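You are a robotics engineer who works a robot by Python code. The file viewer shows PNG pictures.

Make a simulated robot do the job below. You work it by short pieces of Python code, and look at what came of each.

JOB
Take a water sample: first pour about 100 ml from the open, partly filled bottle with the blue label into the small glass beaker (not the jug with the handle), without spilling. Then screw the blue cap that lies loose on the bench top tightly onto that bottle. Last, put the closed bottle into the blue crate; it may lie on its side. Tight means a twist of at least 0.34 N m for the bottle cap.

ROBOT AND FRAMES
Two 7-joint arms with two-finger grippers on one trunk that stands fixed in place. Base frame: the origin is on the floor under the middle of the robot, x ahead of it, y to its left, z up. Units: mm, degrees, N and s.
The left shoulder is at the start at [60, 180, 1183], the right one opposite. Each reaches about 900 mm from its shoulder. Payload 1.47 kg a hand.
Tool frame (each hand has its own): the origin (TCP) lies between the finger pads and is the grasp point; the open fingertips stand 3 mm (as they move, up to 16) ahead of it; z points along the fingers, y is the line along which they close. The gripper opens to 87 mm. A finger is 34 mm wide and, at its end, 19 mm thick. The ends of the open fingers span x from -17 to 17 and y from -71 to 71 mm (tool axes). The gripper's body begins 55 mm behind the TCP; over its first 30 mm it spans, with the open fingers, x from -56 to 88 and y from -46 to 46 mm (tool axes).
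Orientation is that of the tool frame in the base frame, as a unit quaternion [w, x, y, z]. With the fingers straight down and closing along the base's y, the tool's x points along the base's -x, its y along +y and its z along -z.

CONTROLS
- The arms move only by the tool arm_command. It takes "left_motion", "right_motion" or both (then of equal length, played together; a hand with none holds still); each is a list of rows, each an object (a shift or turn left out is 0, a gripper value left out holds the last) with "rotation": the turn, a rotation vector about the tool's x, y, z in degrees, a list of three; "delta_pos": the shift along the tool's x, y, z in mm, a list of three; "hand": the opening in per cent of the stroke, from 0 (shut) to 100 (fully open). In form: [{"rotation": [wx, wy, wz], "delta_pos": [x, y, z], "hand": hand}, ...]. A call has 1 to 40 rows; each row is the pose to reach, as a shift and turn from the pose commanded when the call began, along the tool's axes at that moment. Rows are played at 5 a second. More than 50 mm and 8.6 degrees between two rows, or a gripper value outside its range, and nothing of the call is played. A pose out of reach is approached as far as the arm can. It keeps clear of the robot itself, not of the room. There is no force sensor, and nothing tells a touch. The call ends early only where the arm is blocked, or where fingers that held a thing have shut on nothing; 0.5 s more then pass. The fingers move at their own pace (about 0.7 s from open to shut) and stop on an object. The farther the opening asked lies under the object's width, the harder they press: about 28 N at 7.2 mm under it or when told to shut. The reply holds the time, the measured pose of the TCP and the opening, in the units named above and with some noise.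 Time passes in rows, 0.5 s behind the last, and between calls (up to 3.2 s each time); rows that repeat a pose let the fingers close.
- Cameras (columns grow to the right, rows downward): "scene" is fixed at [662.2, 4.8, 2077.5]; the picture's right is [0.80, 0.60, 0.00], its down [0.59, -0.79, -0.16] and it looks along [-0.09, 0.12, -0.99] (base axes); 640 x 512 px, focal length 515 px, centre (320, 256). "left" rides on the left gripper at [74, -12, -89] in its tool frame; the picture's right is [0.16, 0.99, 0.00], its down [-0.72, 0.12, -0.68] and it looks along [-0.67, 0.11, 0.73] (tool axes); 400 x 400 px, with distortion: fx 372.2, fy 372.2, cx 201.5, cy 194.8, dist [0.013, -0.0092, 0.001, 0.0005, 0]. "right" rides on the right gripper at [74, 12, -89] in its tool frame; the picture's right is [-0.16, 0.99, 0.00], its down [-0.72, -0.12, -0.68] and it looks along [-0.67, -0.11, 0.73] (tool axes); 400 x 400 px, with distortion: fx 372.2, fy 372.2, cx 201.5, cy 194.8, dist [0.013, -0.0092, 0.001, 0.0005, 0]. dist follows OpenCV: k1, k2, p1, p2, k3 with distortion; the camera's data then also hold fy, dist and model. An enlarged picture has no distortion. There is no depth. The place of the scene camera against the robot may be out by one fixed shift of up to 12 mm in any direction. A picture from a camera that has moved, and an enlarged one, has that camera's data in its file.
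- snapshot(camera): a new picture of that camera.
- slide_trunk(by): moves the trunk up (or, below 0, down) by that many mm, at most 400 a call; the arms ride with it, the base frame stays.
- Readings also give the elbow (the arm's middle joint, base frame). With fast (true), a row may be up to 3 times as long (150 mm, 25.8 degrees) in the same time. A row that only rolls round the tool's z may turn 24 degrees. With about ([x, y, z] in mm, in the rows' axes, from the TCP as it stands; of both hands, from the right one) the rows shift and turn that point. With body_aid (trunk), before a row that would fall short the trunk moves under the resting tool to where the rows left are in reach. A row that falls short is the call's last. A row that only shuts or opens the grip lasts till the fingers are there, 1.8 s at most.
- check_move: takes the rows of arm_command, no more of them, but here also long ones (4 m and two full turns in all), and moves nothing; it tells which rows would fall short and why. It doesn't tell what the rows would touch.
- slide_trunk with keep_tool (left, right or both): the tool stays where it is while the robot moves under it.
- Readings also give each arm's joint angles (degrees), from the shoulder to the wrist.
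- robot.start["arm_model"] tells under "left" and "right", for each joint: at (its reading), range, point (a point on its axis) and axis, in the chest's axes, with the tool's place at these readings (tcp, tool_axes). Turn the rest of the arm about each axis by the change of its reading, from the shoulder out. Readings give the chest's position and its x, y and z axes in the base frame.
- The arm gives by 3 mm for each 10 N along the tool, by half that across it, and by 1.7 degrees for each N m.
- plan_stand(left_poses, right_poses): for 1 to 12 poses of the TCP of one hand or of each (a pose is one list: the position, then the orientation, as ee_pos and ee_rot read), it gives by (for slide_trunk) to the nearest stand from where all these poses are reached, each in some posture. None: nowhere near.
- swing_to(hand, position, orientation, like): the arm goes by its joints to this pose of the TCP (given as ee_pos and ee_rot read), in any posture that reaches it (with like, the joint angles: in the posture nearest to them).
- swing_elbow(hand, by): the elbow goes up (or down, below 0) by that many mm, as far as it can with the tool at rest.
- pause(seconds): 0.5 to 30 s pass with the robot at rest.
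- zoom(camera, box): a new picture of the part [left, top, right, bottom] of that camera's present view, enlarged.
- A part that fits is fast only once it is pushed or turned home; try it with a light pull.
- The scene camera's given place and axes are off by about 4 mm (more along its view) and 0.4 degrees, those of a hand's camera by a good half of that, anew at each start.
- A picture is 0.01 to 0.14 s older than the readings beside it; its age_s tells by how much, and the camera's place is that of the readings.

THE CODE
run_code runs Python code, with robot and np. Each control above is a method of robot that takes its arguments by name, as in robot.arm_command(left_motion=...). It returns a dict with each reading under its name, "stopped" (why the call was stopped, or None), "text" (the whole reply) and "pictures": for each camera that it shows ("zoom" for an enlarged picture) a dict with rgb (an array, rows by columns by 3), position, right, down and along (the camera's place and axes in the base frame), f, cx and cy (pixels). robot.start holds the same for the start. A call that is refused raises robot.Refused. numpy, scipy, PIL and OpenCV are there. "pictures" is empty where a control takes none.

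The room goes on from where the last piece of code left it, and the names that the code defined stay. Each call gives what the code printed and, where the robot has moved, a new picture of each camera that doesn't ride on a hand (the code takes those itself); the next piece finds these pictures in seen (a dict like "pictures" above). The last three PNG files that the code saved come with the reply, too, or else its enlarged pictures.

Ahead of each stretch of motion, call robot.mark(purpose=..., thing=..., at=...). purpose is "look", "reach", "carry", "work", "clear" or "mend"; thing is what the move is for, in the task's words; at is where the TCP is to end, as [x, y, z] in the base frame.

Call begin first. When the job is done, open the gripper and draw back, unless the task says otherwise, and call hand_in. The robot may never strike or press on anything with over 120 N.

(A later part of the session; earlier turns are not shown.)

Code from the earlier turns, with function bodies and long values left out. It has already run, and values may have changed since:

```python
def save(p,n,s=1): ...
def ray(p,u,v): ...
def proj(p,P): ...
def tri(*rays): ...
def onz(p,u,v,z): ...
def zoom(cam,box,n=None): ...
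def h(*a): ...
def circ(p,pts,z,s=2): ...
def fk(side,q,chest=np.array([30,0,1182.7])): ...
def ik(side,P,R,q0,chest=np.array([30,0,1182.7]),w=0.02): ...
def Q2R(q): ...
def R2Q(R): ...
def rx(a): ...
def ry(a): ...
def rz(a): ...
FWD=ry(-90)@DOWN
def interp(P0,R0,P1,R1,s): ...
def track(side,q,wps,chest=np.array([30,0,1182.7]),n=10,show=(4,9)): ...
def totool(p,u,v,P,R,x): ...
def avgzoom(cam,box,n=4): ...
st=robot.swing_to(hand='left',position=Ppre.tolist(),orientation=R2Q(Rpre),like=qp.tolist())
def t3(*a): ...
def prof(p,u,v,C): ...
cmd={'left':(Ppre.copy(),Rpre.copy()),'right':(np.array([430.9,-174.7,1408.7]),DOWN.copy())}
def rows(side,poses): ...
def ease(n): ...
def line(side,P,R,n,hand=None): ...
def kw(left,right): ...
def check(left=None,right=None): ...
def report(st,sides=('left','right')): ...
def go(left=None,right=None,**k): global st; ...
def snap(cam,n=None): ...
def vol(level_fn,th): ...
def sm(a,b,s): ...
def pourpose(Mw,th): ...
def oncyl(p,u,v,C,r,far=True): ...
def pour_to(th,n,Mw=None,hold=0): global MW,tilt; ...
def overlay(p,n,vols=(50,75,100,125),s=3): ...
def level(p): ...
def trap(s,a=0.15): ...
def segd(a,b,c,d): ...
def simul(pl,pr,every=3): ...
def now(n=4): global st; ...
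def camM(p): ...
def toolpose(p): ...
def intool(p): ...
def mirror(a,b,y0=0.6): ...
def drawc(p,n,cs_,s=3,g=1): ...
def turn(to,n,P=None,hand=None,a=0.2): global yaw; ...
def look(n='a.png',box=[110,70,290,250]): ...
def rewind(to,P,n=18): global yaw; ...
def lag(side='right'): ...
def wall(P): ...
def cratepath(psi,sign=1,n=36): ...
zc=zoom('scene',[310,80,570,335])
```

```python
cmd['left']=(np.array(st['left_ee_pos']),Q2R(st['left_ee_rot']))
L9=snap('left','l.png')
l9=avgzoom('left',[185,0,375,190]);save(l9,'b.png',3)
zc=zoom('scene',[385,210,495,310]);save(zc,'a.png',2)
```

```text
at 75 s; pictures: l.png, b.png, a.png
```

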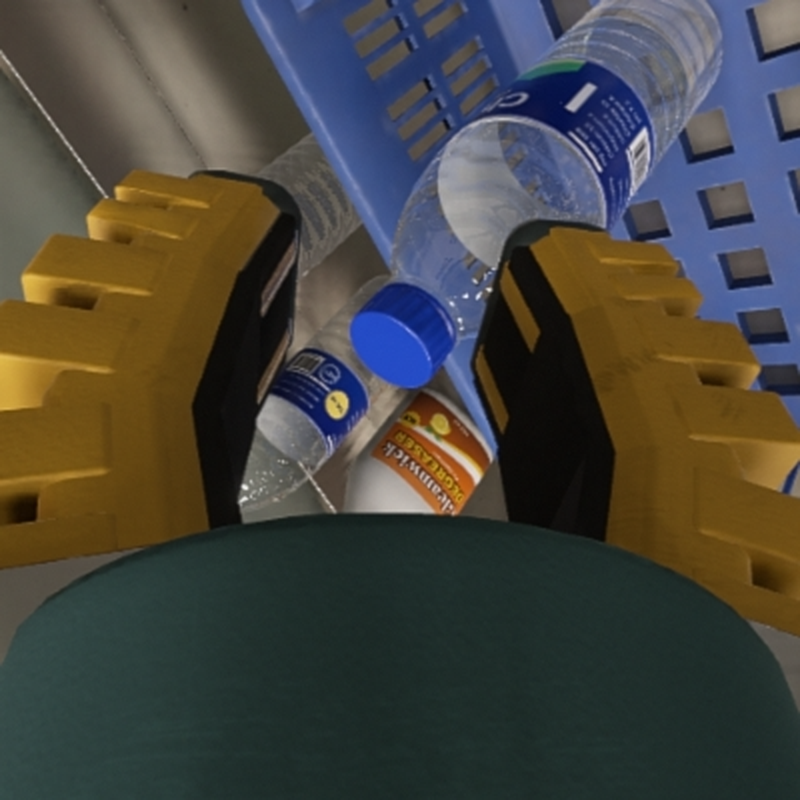

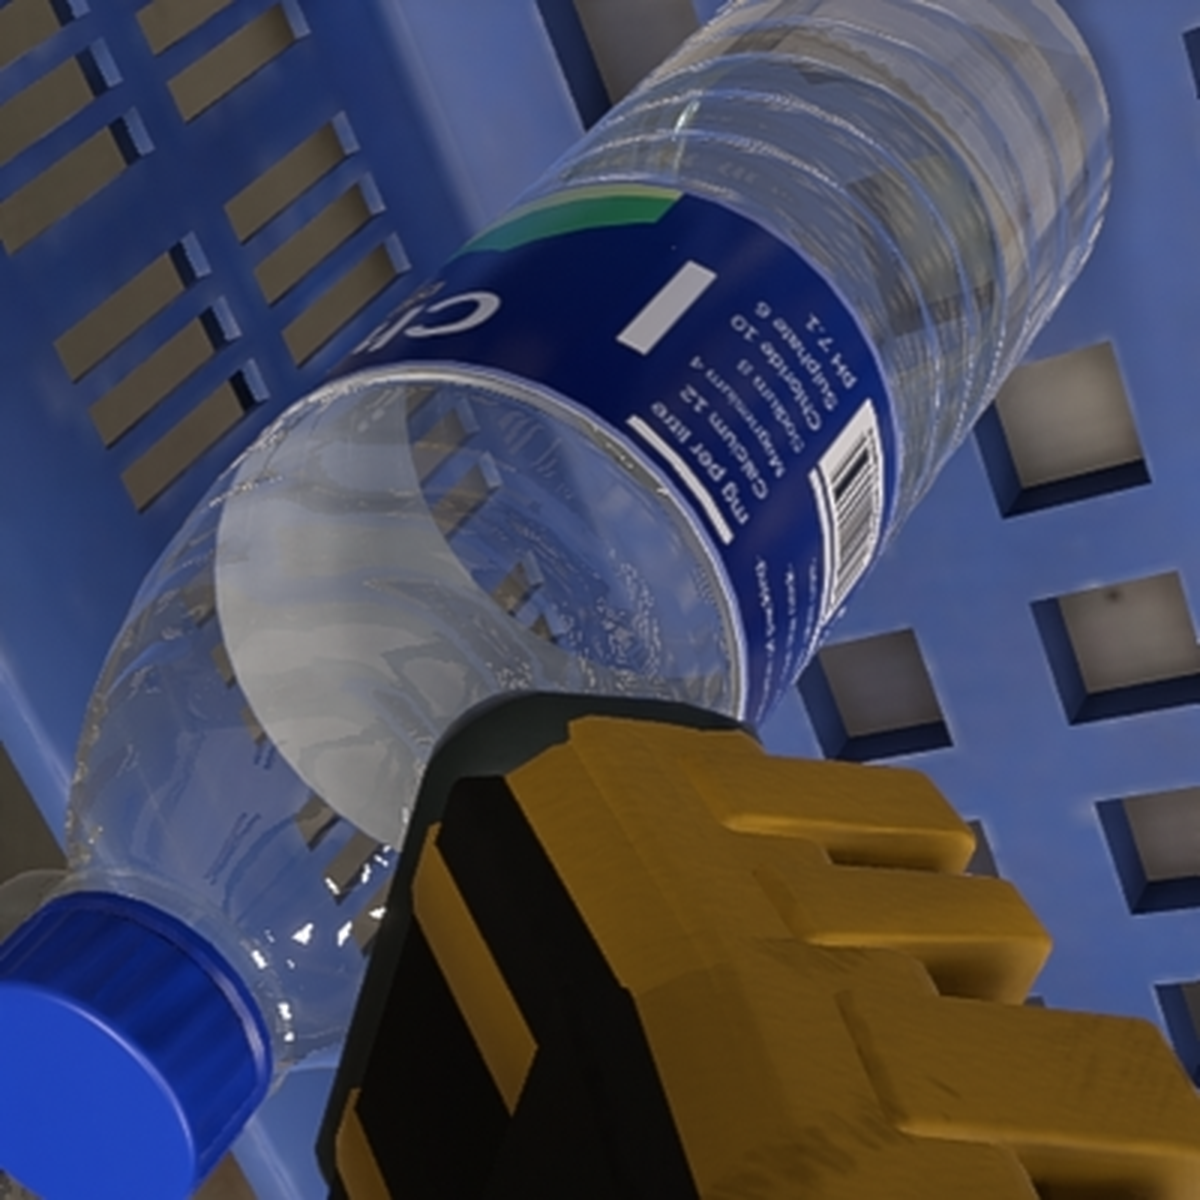

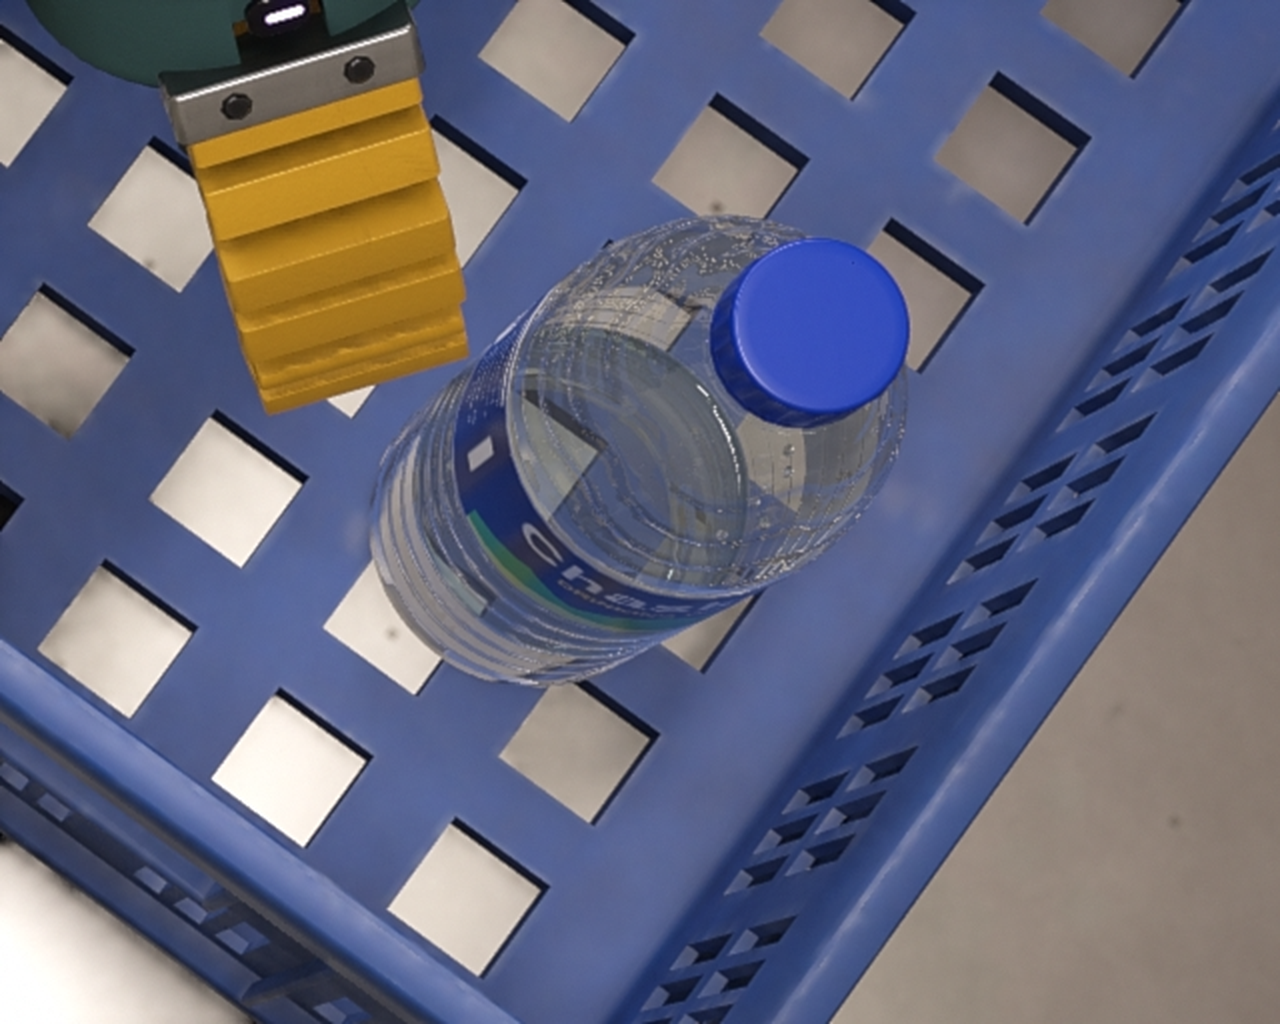

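```python
k1=avgzoom('left',[160,125,245,210]);save(k1,'a.png',3)
zc2=dict(zc);zc2['position']=zc['position']+np.array([3,4.8,0])
Ct,e=tri(ray(L9,*h(390,350)),ray(zc2,*h(820,327)));print('cap top',Ct,e)
for z in (1160,1164,1168): print(z,circ(zc2,[(820,238),(909,325),(820,416),(732,327)],z))
print('foot',circ(zc2,[(371,540),(390,605),(440,660),(530,686)],918))
for z in (960,970,980): print('water',z,circ(zc2,[(746,480),(735,435),(700,382),(650,346),(600,330)],z))
drawc(l9,'b.png',[(Ct[0],Ct[1],Ct[2]-253+58,35.5),(Ct[0],Ct[1],Ct[2]-253+104,35.7)])
```

```text
cap top [ 760.5  291.2 1170.3] [1.0, 1.0]
1160 (array([761.4, 295.5,  15.8]), 0.18)
1164 (array([760.9, 294.3,  15.8]), 0.18)
1168 (array([760.5, 293. ,  15.7]), 0.18)
foot (array([760.7, 292. ,  33.4]), 0.06)
water 960 (array([761.8, 297.4,  35.6]), 0.08)
water 970 (array([761. , 294.8,  35.3]), 0.08)
water 980 (array([760.1, 292.2,  34.9]), 0.08)
at 75 s; pictures: a.png, b.png
```

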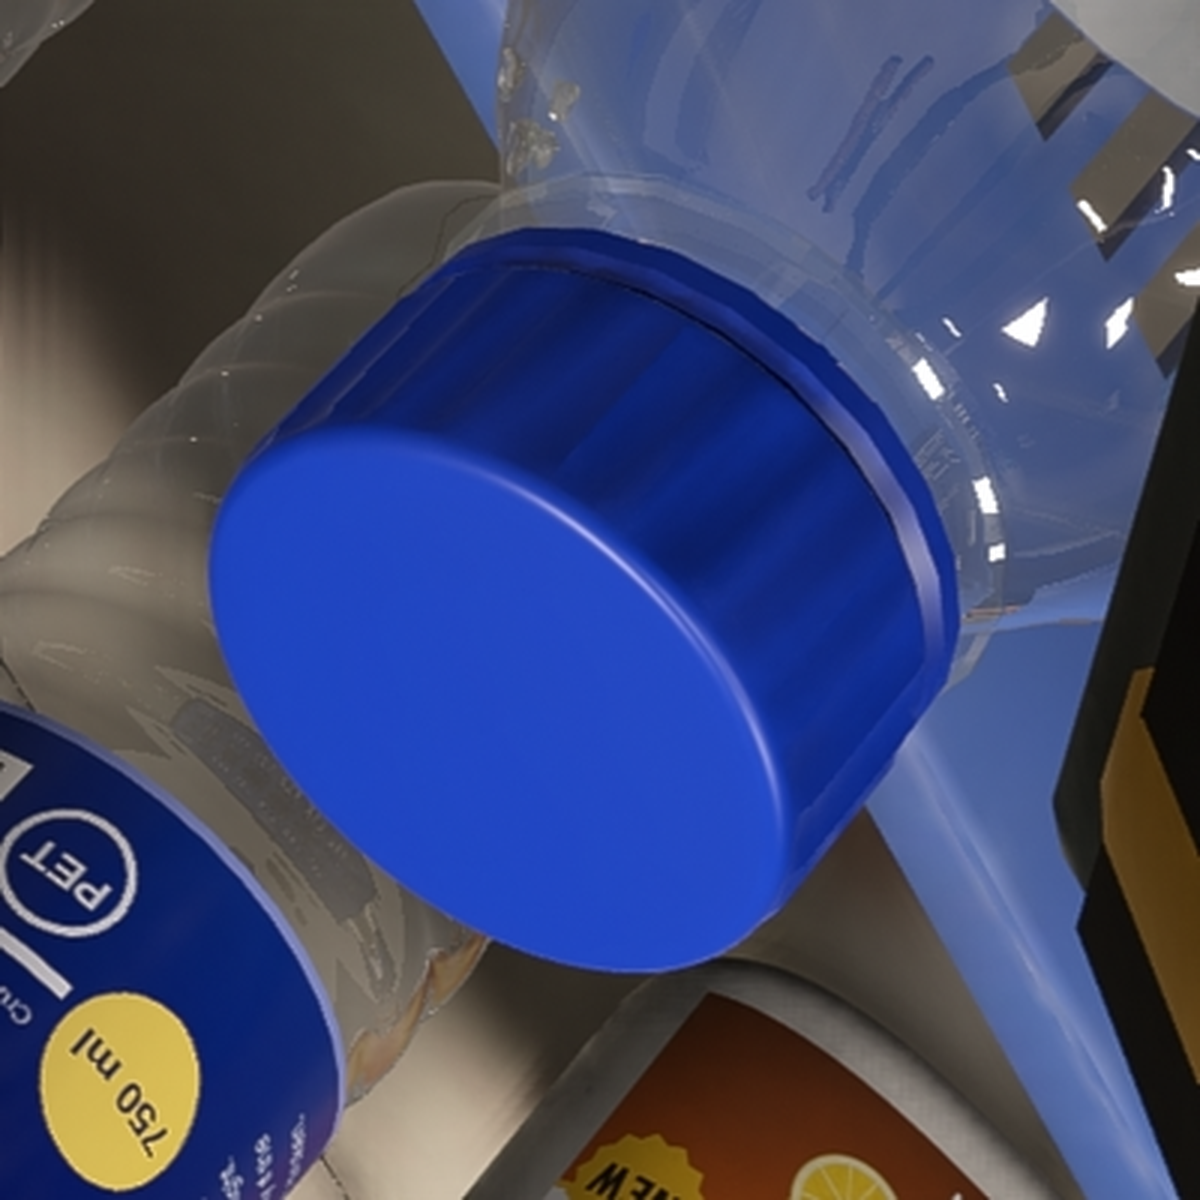

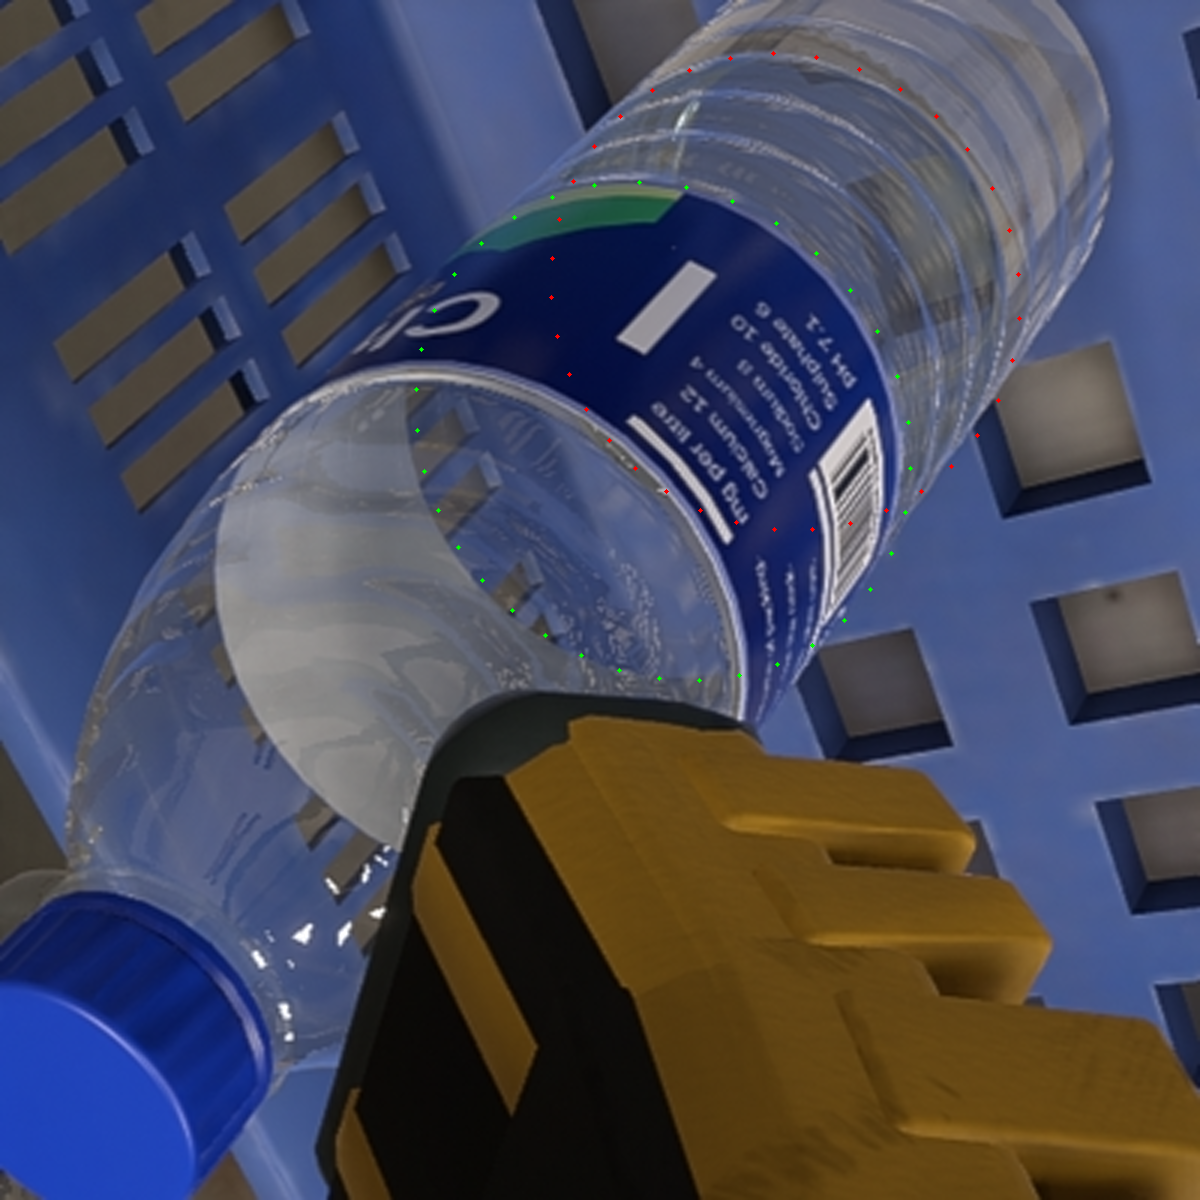

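```python
RG=rz(8)@ry(60)@FWD;PGc=np.array([760.5,292.3,1162.])-10*RG[:,2]
P0,R0_=cmd['left'];n=12;pl=[]
for i in range(1,n+1):
    s=i/n
    mid=PGc-45*RG[:,2]
    P=P0+(mid-P0)*sm(0,.7,s)+(PGc-mid)*sm(.5,1,s)
    pl.append((P,interp(P0,R0_,P0,RG,sm(0,.8,s))[1],70))
check(left=pl)
robot.mark(purpose='mend',thing='closed bottle that fell into the blue crate',at=PGc.tolist())
go(left=pl)
L10=snap('left','l.png')
k2=avgzoom('left',[110,70,290,250]);save(k2,'a.png',3)
```

```text
every row is in reach
t 77.2 stopped None chest [30.1, 0.5, 1183.0]
left [ 754.5  292.9 1169.8] err [-1.   1.3 -0.9] rot err [-0.12, 0.14, -0.07] open 62.3 q [-1.2, 42.0, -9.3, 66.3, -19.7, 41.1, 9.9] elbow [330.6, 264.2, 1414.6]
right [ 469.5 -180.  1330.2] err [-0.5  0.   0.2] rot err [0.16, -0.16, 0.11] open 55.5 q [-3.9, 8.5, 13.4, 94.2, -21.1, 84.1, -71.2] elbow [151.8, -290.9, 1521.2]
at 77 s; pictures: scene, l.png, a.png
```

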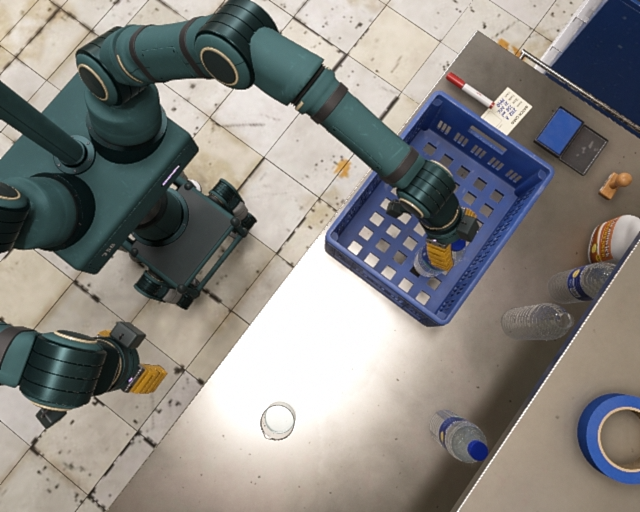

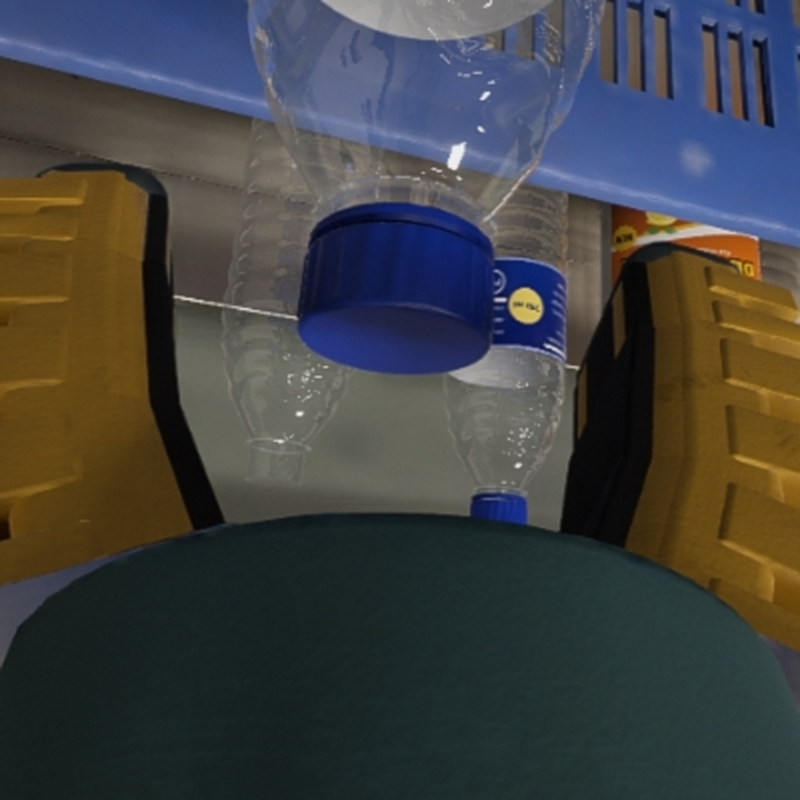

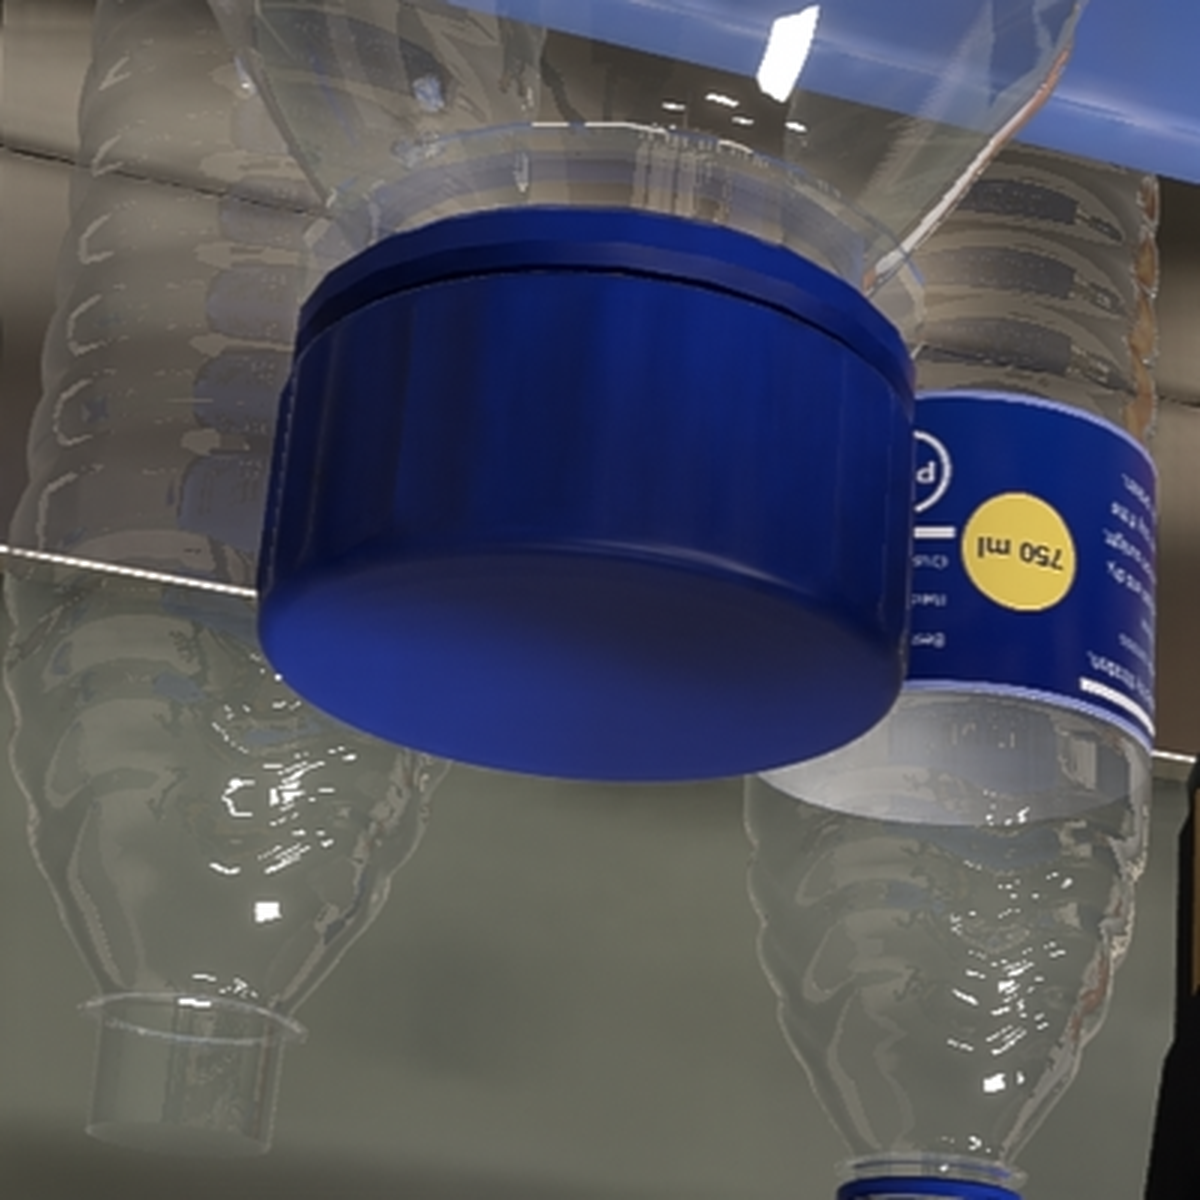

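```python
for z in (1168,1169,1170,1171): print(z,circ(k2,[(259,630),(300,692),(420,748),(650,783),(800,765),(890,705)],z,3))
go(left=[(PGc,RG,45),(PGc,RG,8)])
k3=avgzoom('left',[110,70,290,250]);save(k3,'a.png',3)
```

```text
1168 (array([756.4, 292.9,  15.1]), 0.28)
1169 (array([753.8, 292.3,  14.8]), 0.27)
1170 (array([751.3, 291.7,  14.4]), 0.26)
1171 (array([748.8, 291.2,  14.1]), 0.26)
t 78.8 stopped None chest [29.7, 0.5, 1183.0]
left [ 754.1  291.7 1170.6] err [-1.4  0.1 -0.1] rot err [-0.21, -0.12, -0.1] open 24.7 q [-1.2, 41.9, -9.3, 66.3, -19.7, 41.0, 9.9] elbow [329.3, 265.4, 1414.7]
right [ 469.  -180.  1330.3] err [-1.   0.   0.3] rot err [0.16, -0.16, 0.11] open 55.5 q [-3.9, 8.5, 13.4, 94.2, -21.1, 84.1, -71.2] elbow [149.6, -284.8, 1520.0]
at 79 s; pictures: scene, a.png
```

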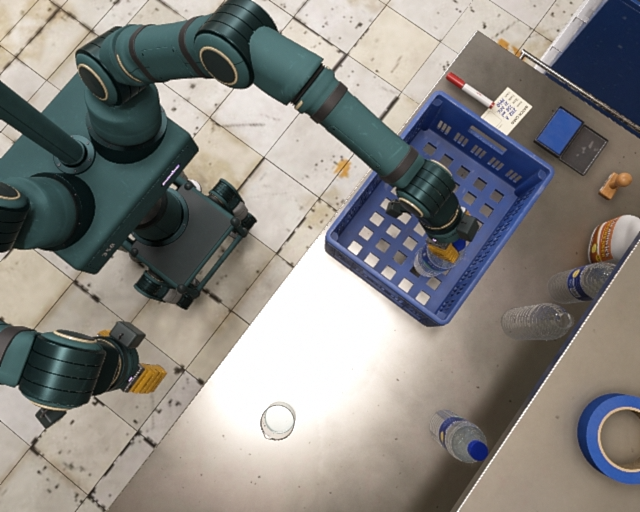

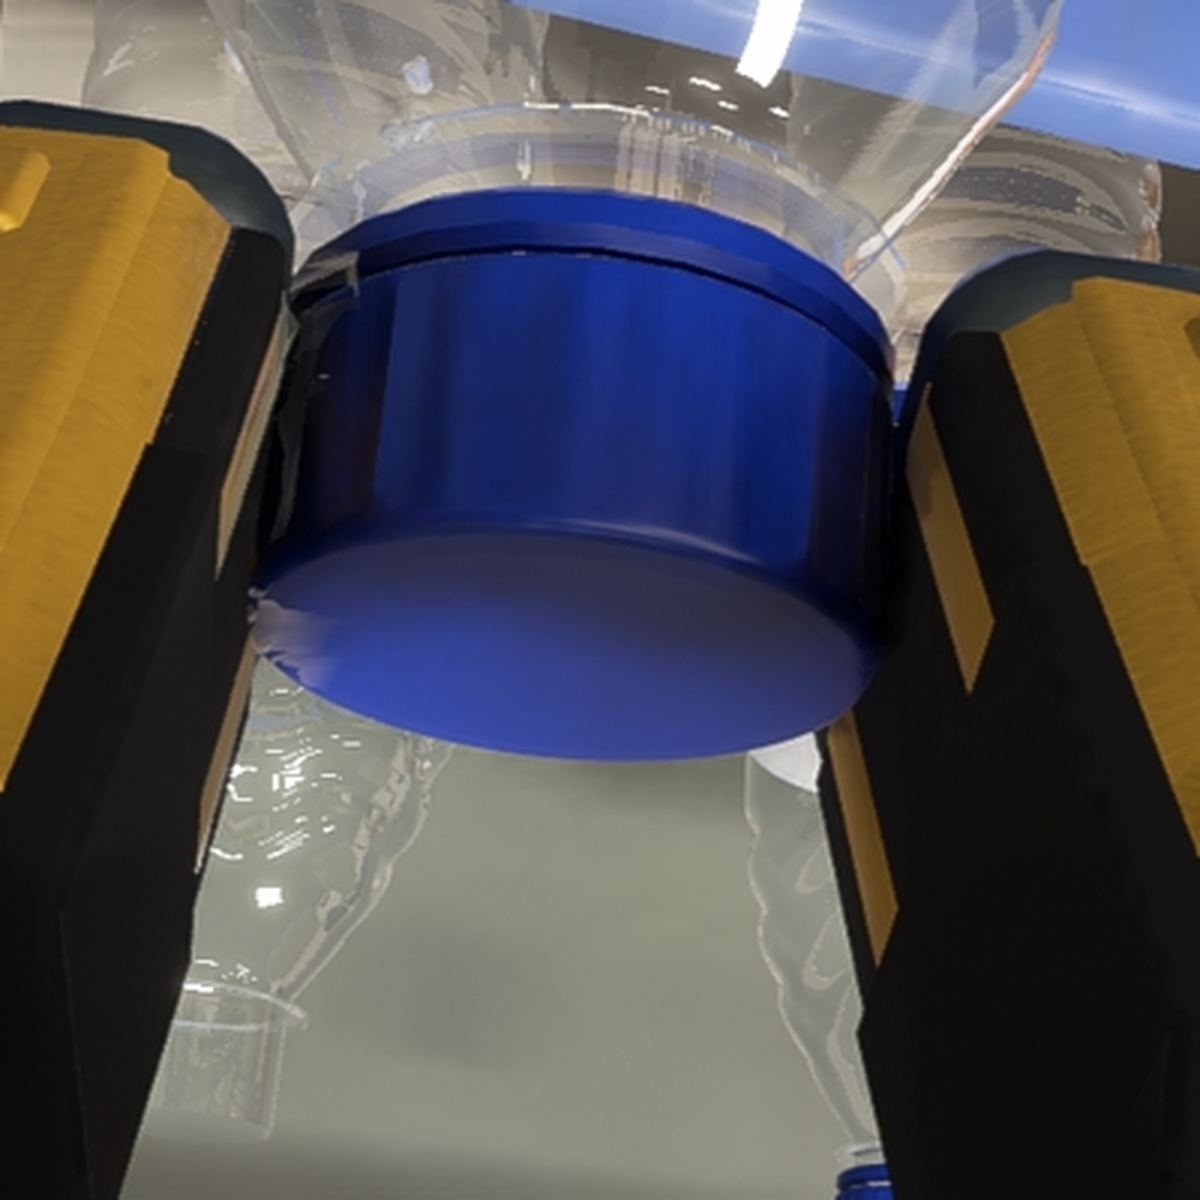

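```python
P0=cmd['left'][0];PE=P0+np.array([-58,72,-1.5]);n=15;pl=[]
for i in range(1,n+1):
    s=i/n;u=sm(.15,.8,s)
    pl.append((P0+(PE-P0)*np.array([u,u,0])+np.array([0,0,16*sm(0,.3,s)-17.5*sm(.62,1,s)]),RG))
robot.mark(purpose='mend',thing='closed bottle, set down gently in the blue crate',at=PE.tolist())
go(left=pl)
k4=avgzoom('left',[110,70,290,250]);save(k4,'a.png',3)
zc=zoom('scene',[370,170,510,310]);save(zc,'b.png',2)
```

```text
t 82.1 stopped None chest [29.7, 0.4, 1183.1]
left [ 697.6  364.4 1171.4] err [0.1 0.8 2.2] rot err [0.09, 0.01, 0.1] open 24.2 q [5.8, 32.4, -8.3, 78.6, -18.1, 35.8, 2.6] elbow [286.3, 308.0, 1445.8]
right [ 469.  -180.1 1330.3] err [-1.  -0.1  0.3] rot err [0.16, -0.16, 0.11] open 55.5 q [-3.9, 8.5, 13.4, 94.3, -21.1, 84.1, -71.2] elbow [149.6, -284.8, 1520.0]
at 82 s; pictures: scene, a.png, b.png
```

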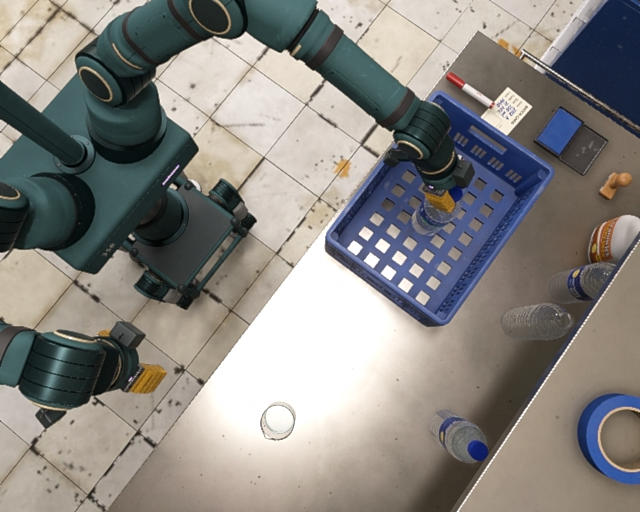

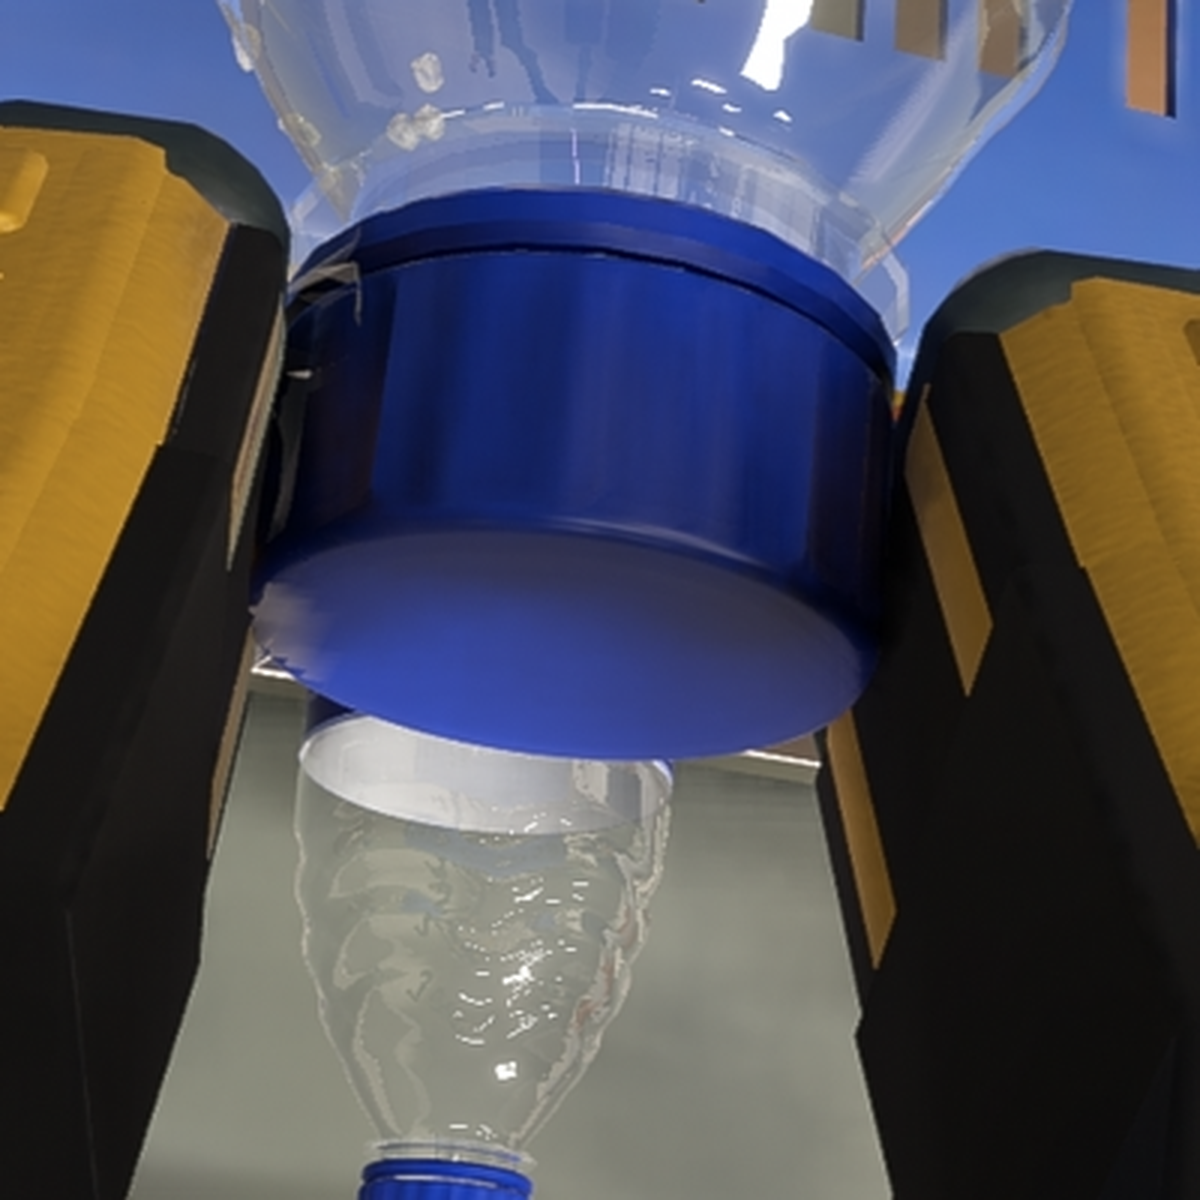

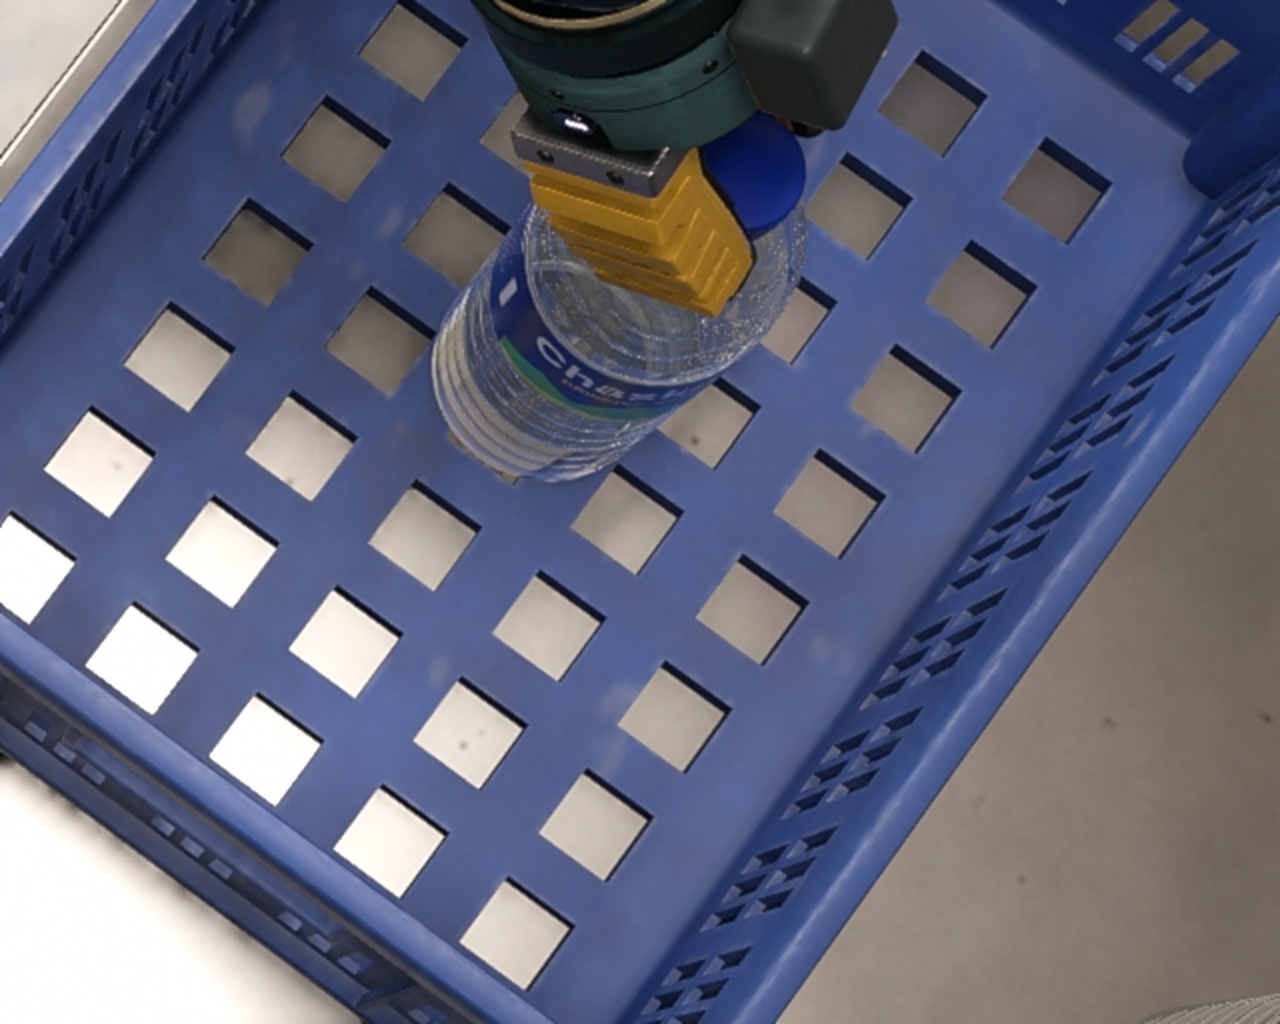

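```python
P0=cmd['left'][0];PE=P0-170*RG[:,2]+np.array([-40,0,0])
robot.mark(purpose='clear',thing='closed bottle in the blue crate',at=PE.tolist())
go(left=[(P0,RG,60)]+line('left',PE,RG,9,100))
za=zoom('scene',[310,80,570,335]);save(za,'a.png',2)
zb=zoom('scene',[220,270,420,460]);save(zb,'b.png',2)
```

```text
t 85.0 stopped None chest [30.1, 0.5, 1183.0]
left [ 574.4  352.  1316.4] err [1.  0.2 0. ] rot err [0.09, 0.01, 0.1] open 87.0 q [-1.5, 7.5, -8.8, 92.4, -22.1, 48.3, 5.6] elbow [142.8, 308.3, 1517.9]
right [ 469.5 -180.1 1330.1] err [-0.5 -0.1  0.1] rot err [0.16, -0.16, 0.11] open 55.5 q [-3.9, 8.5, 13.4, 94.2, -21.1, 84.1, -71.2] elbow [151.3, -287.6, 1520.1]
at 85 s; pictures: scene, a.png, b.png
```

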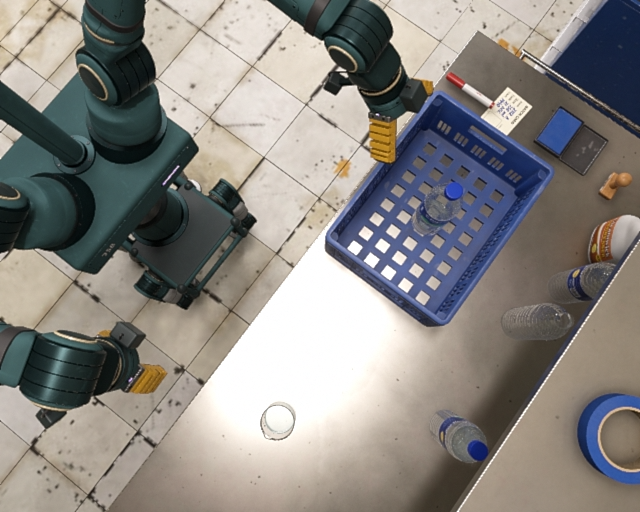

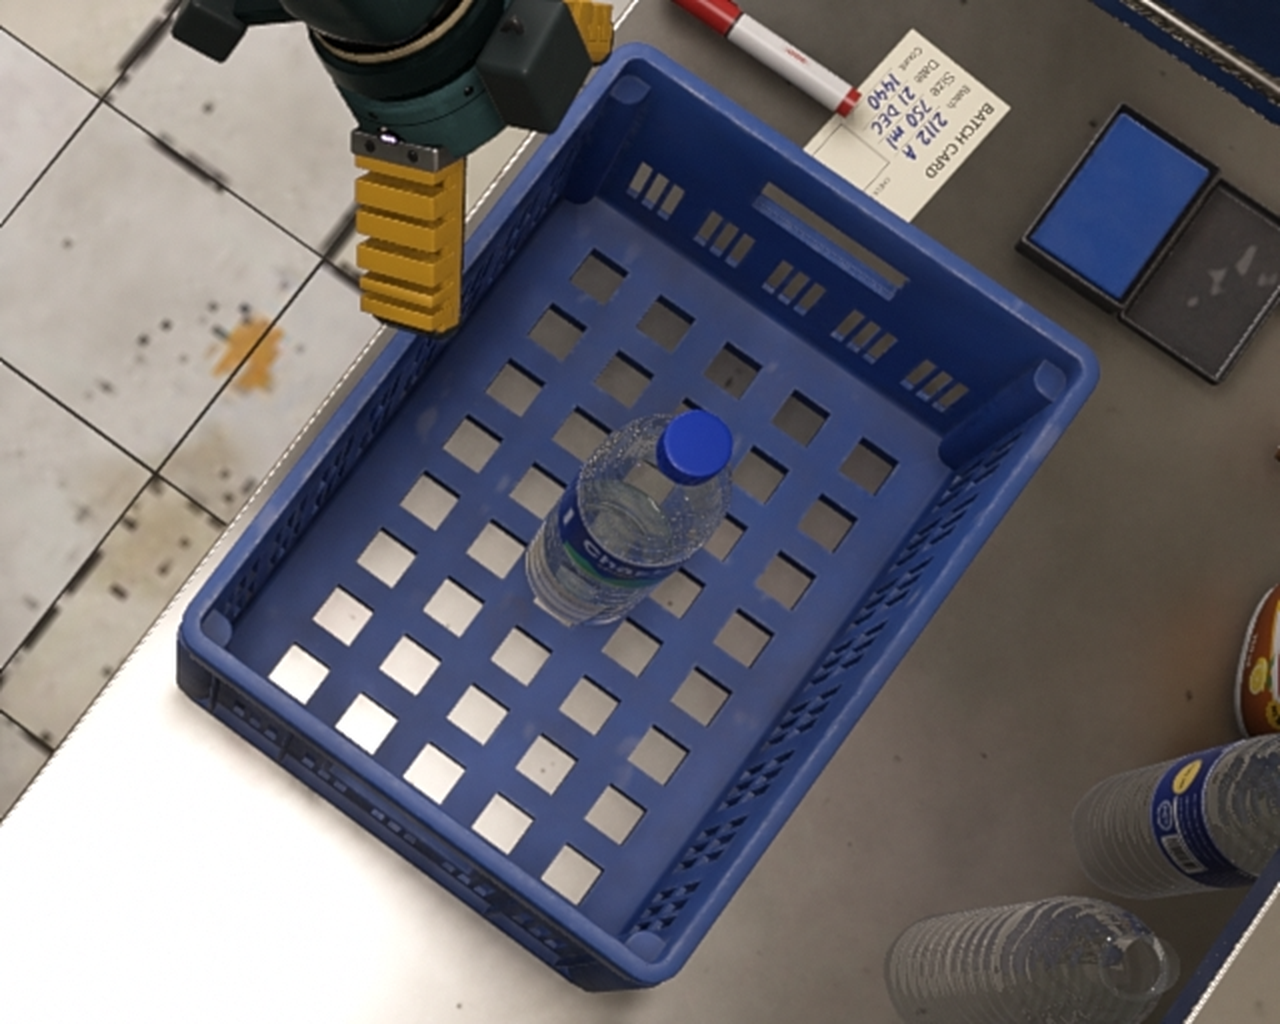

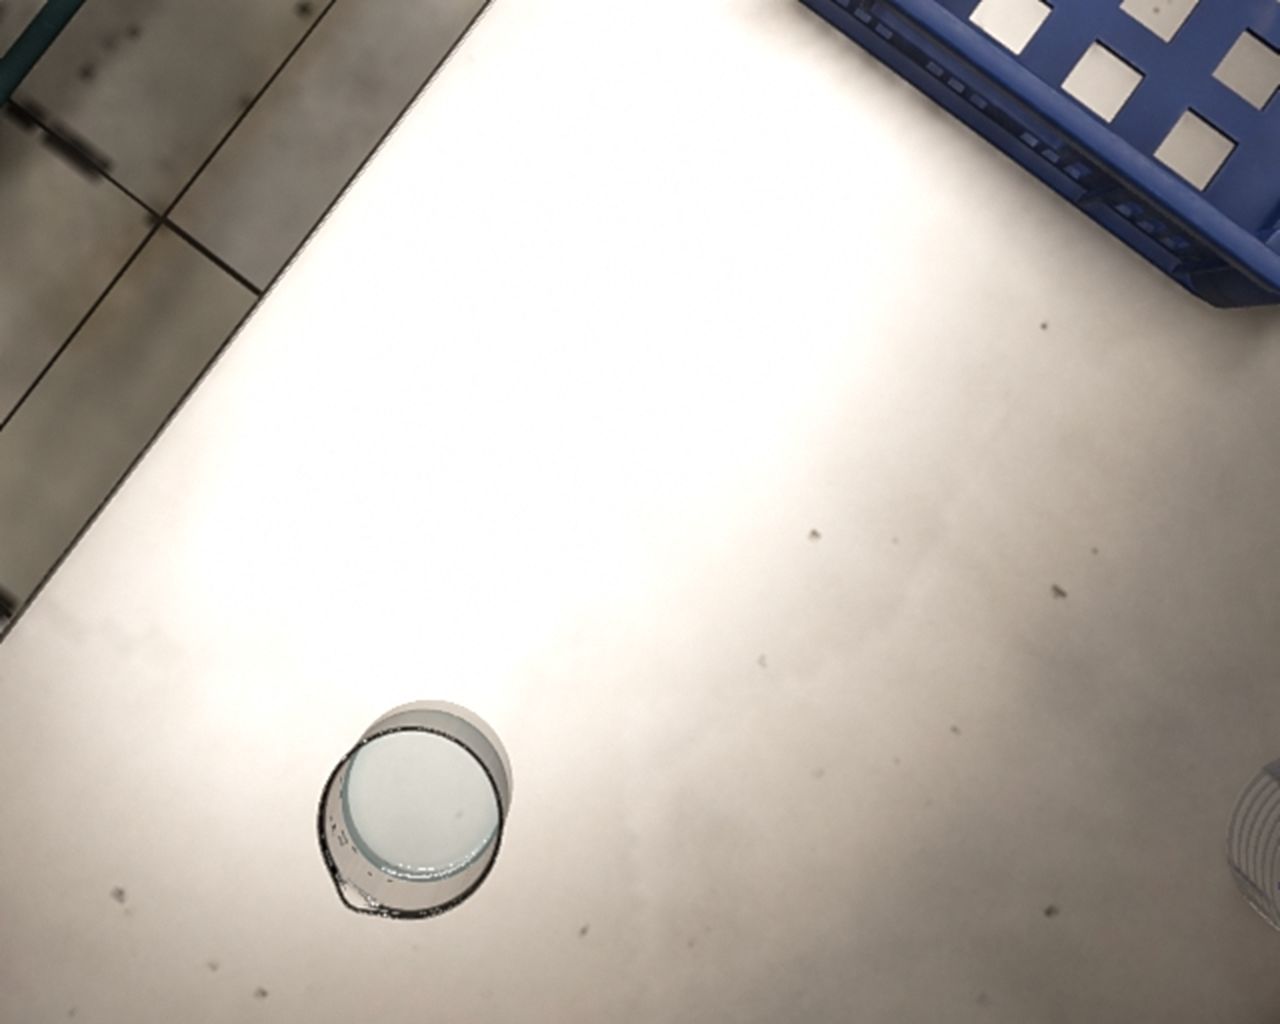

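Request:
hand_in()

```text
Handed in.
```

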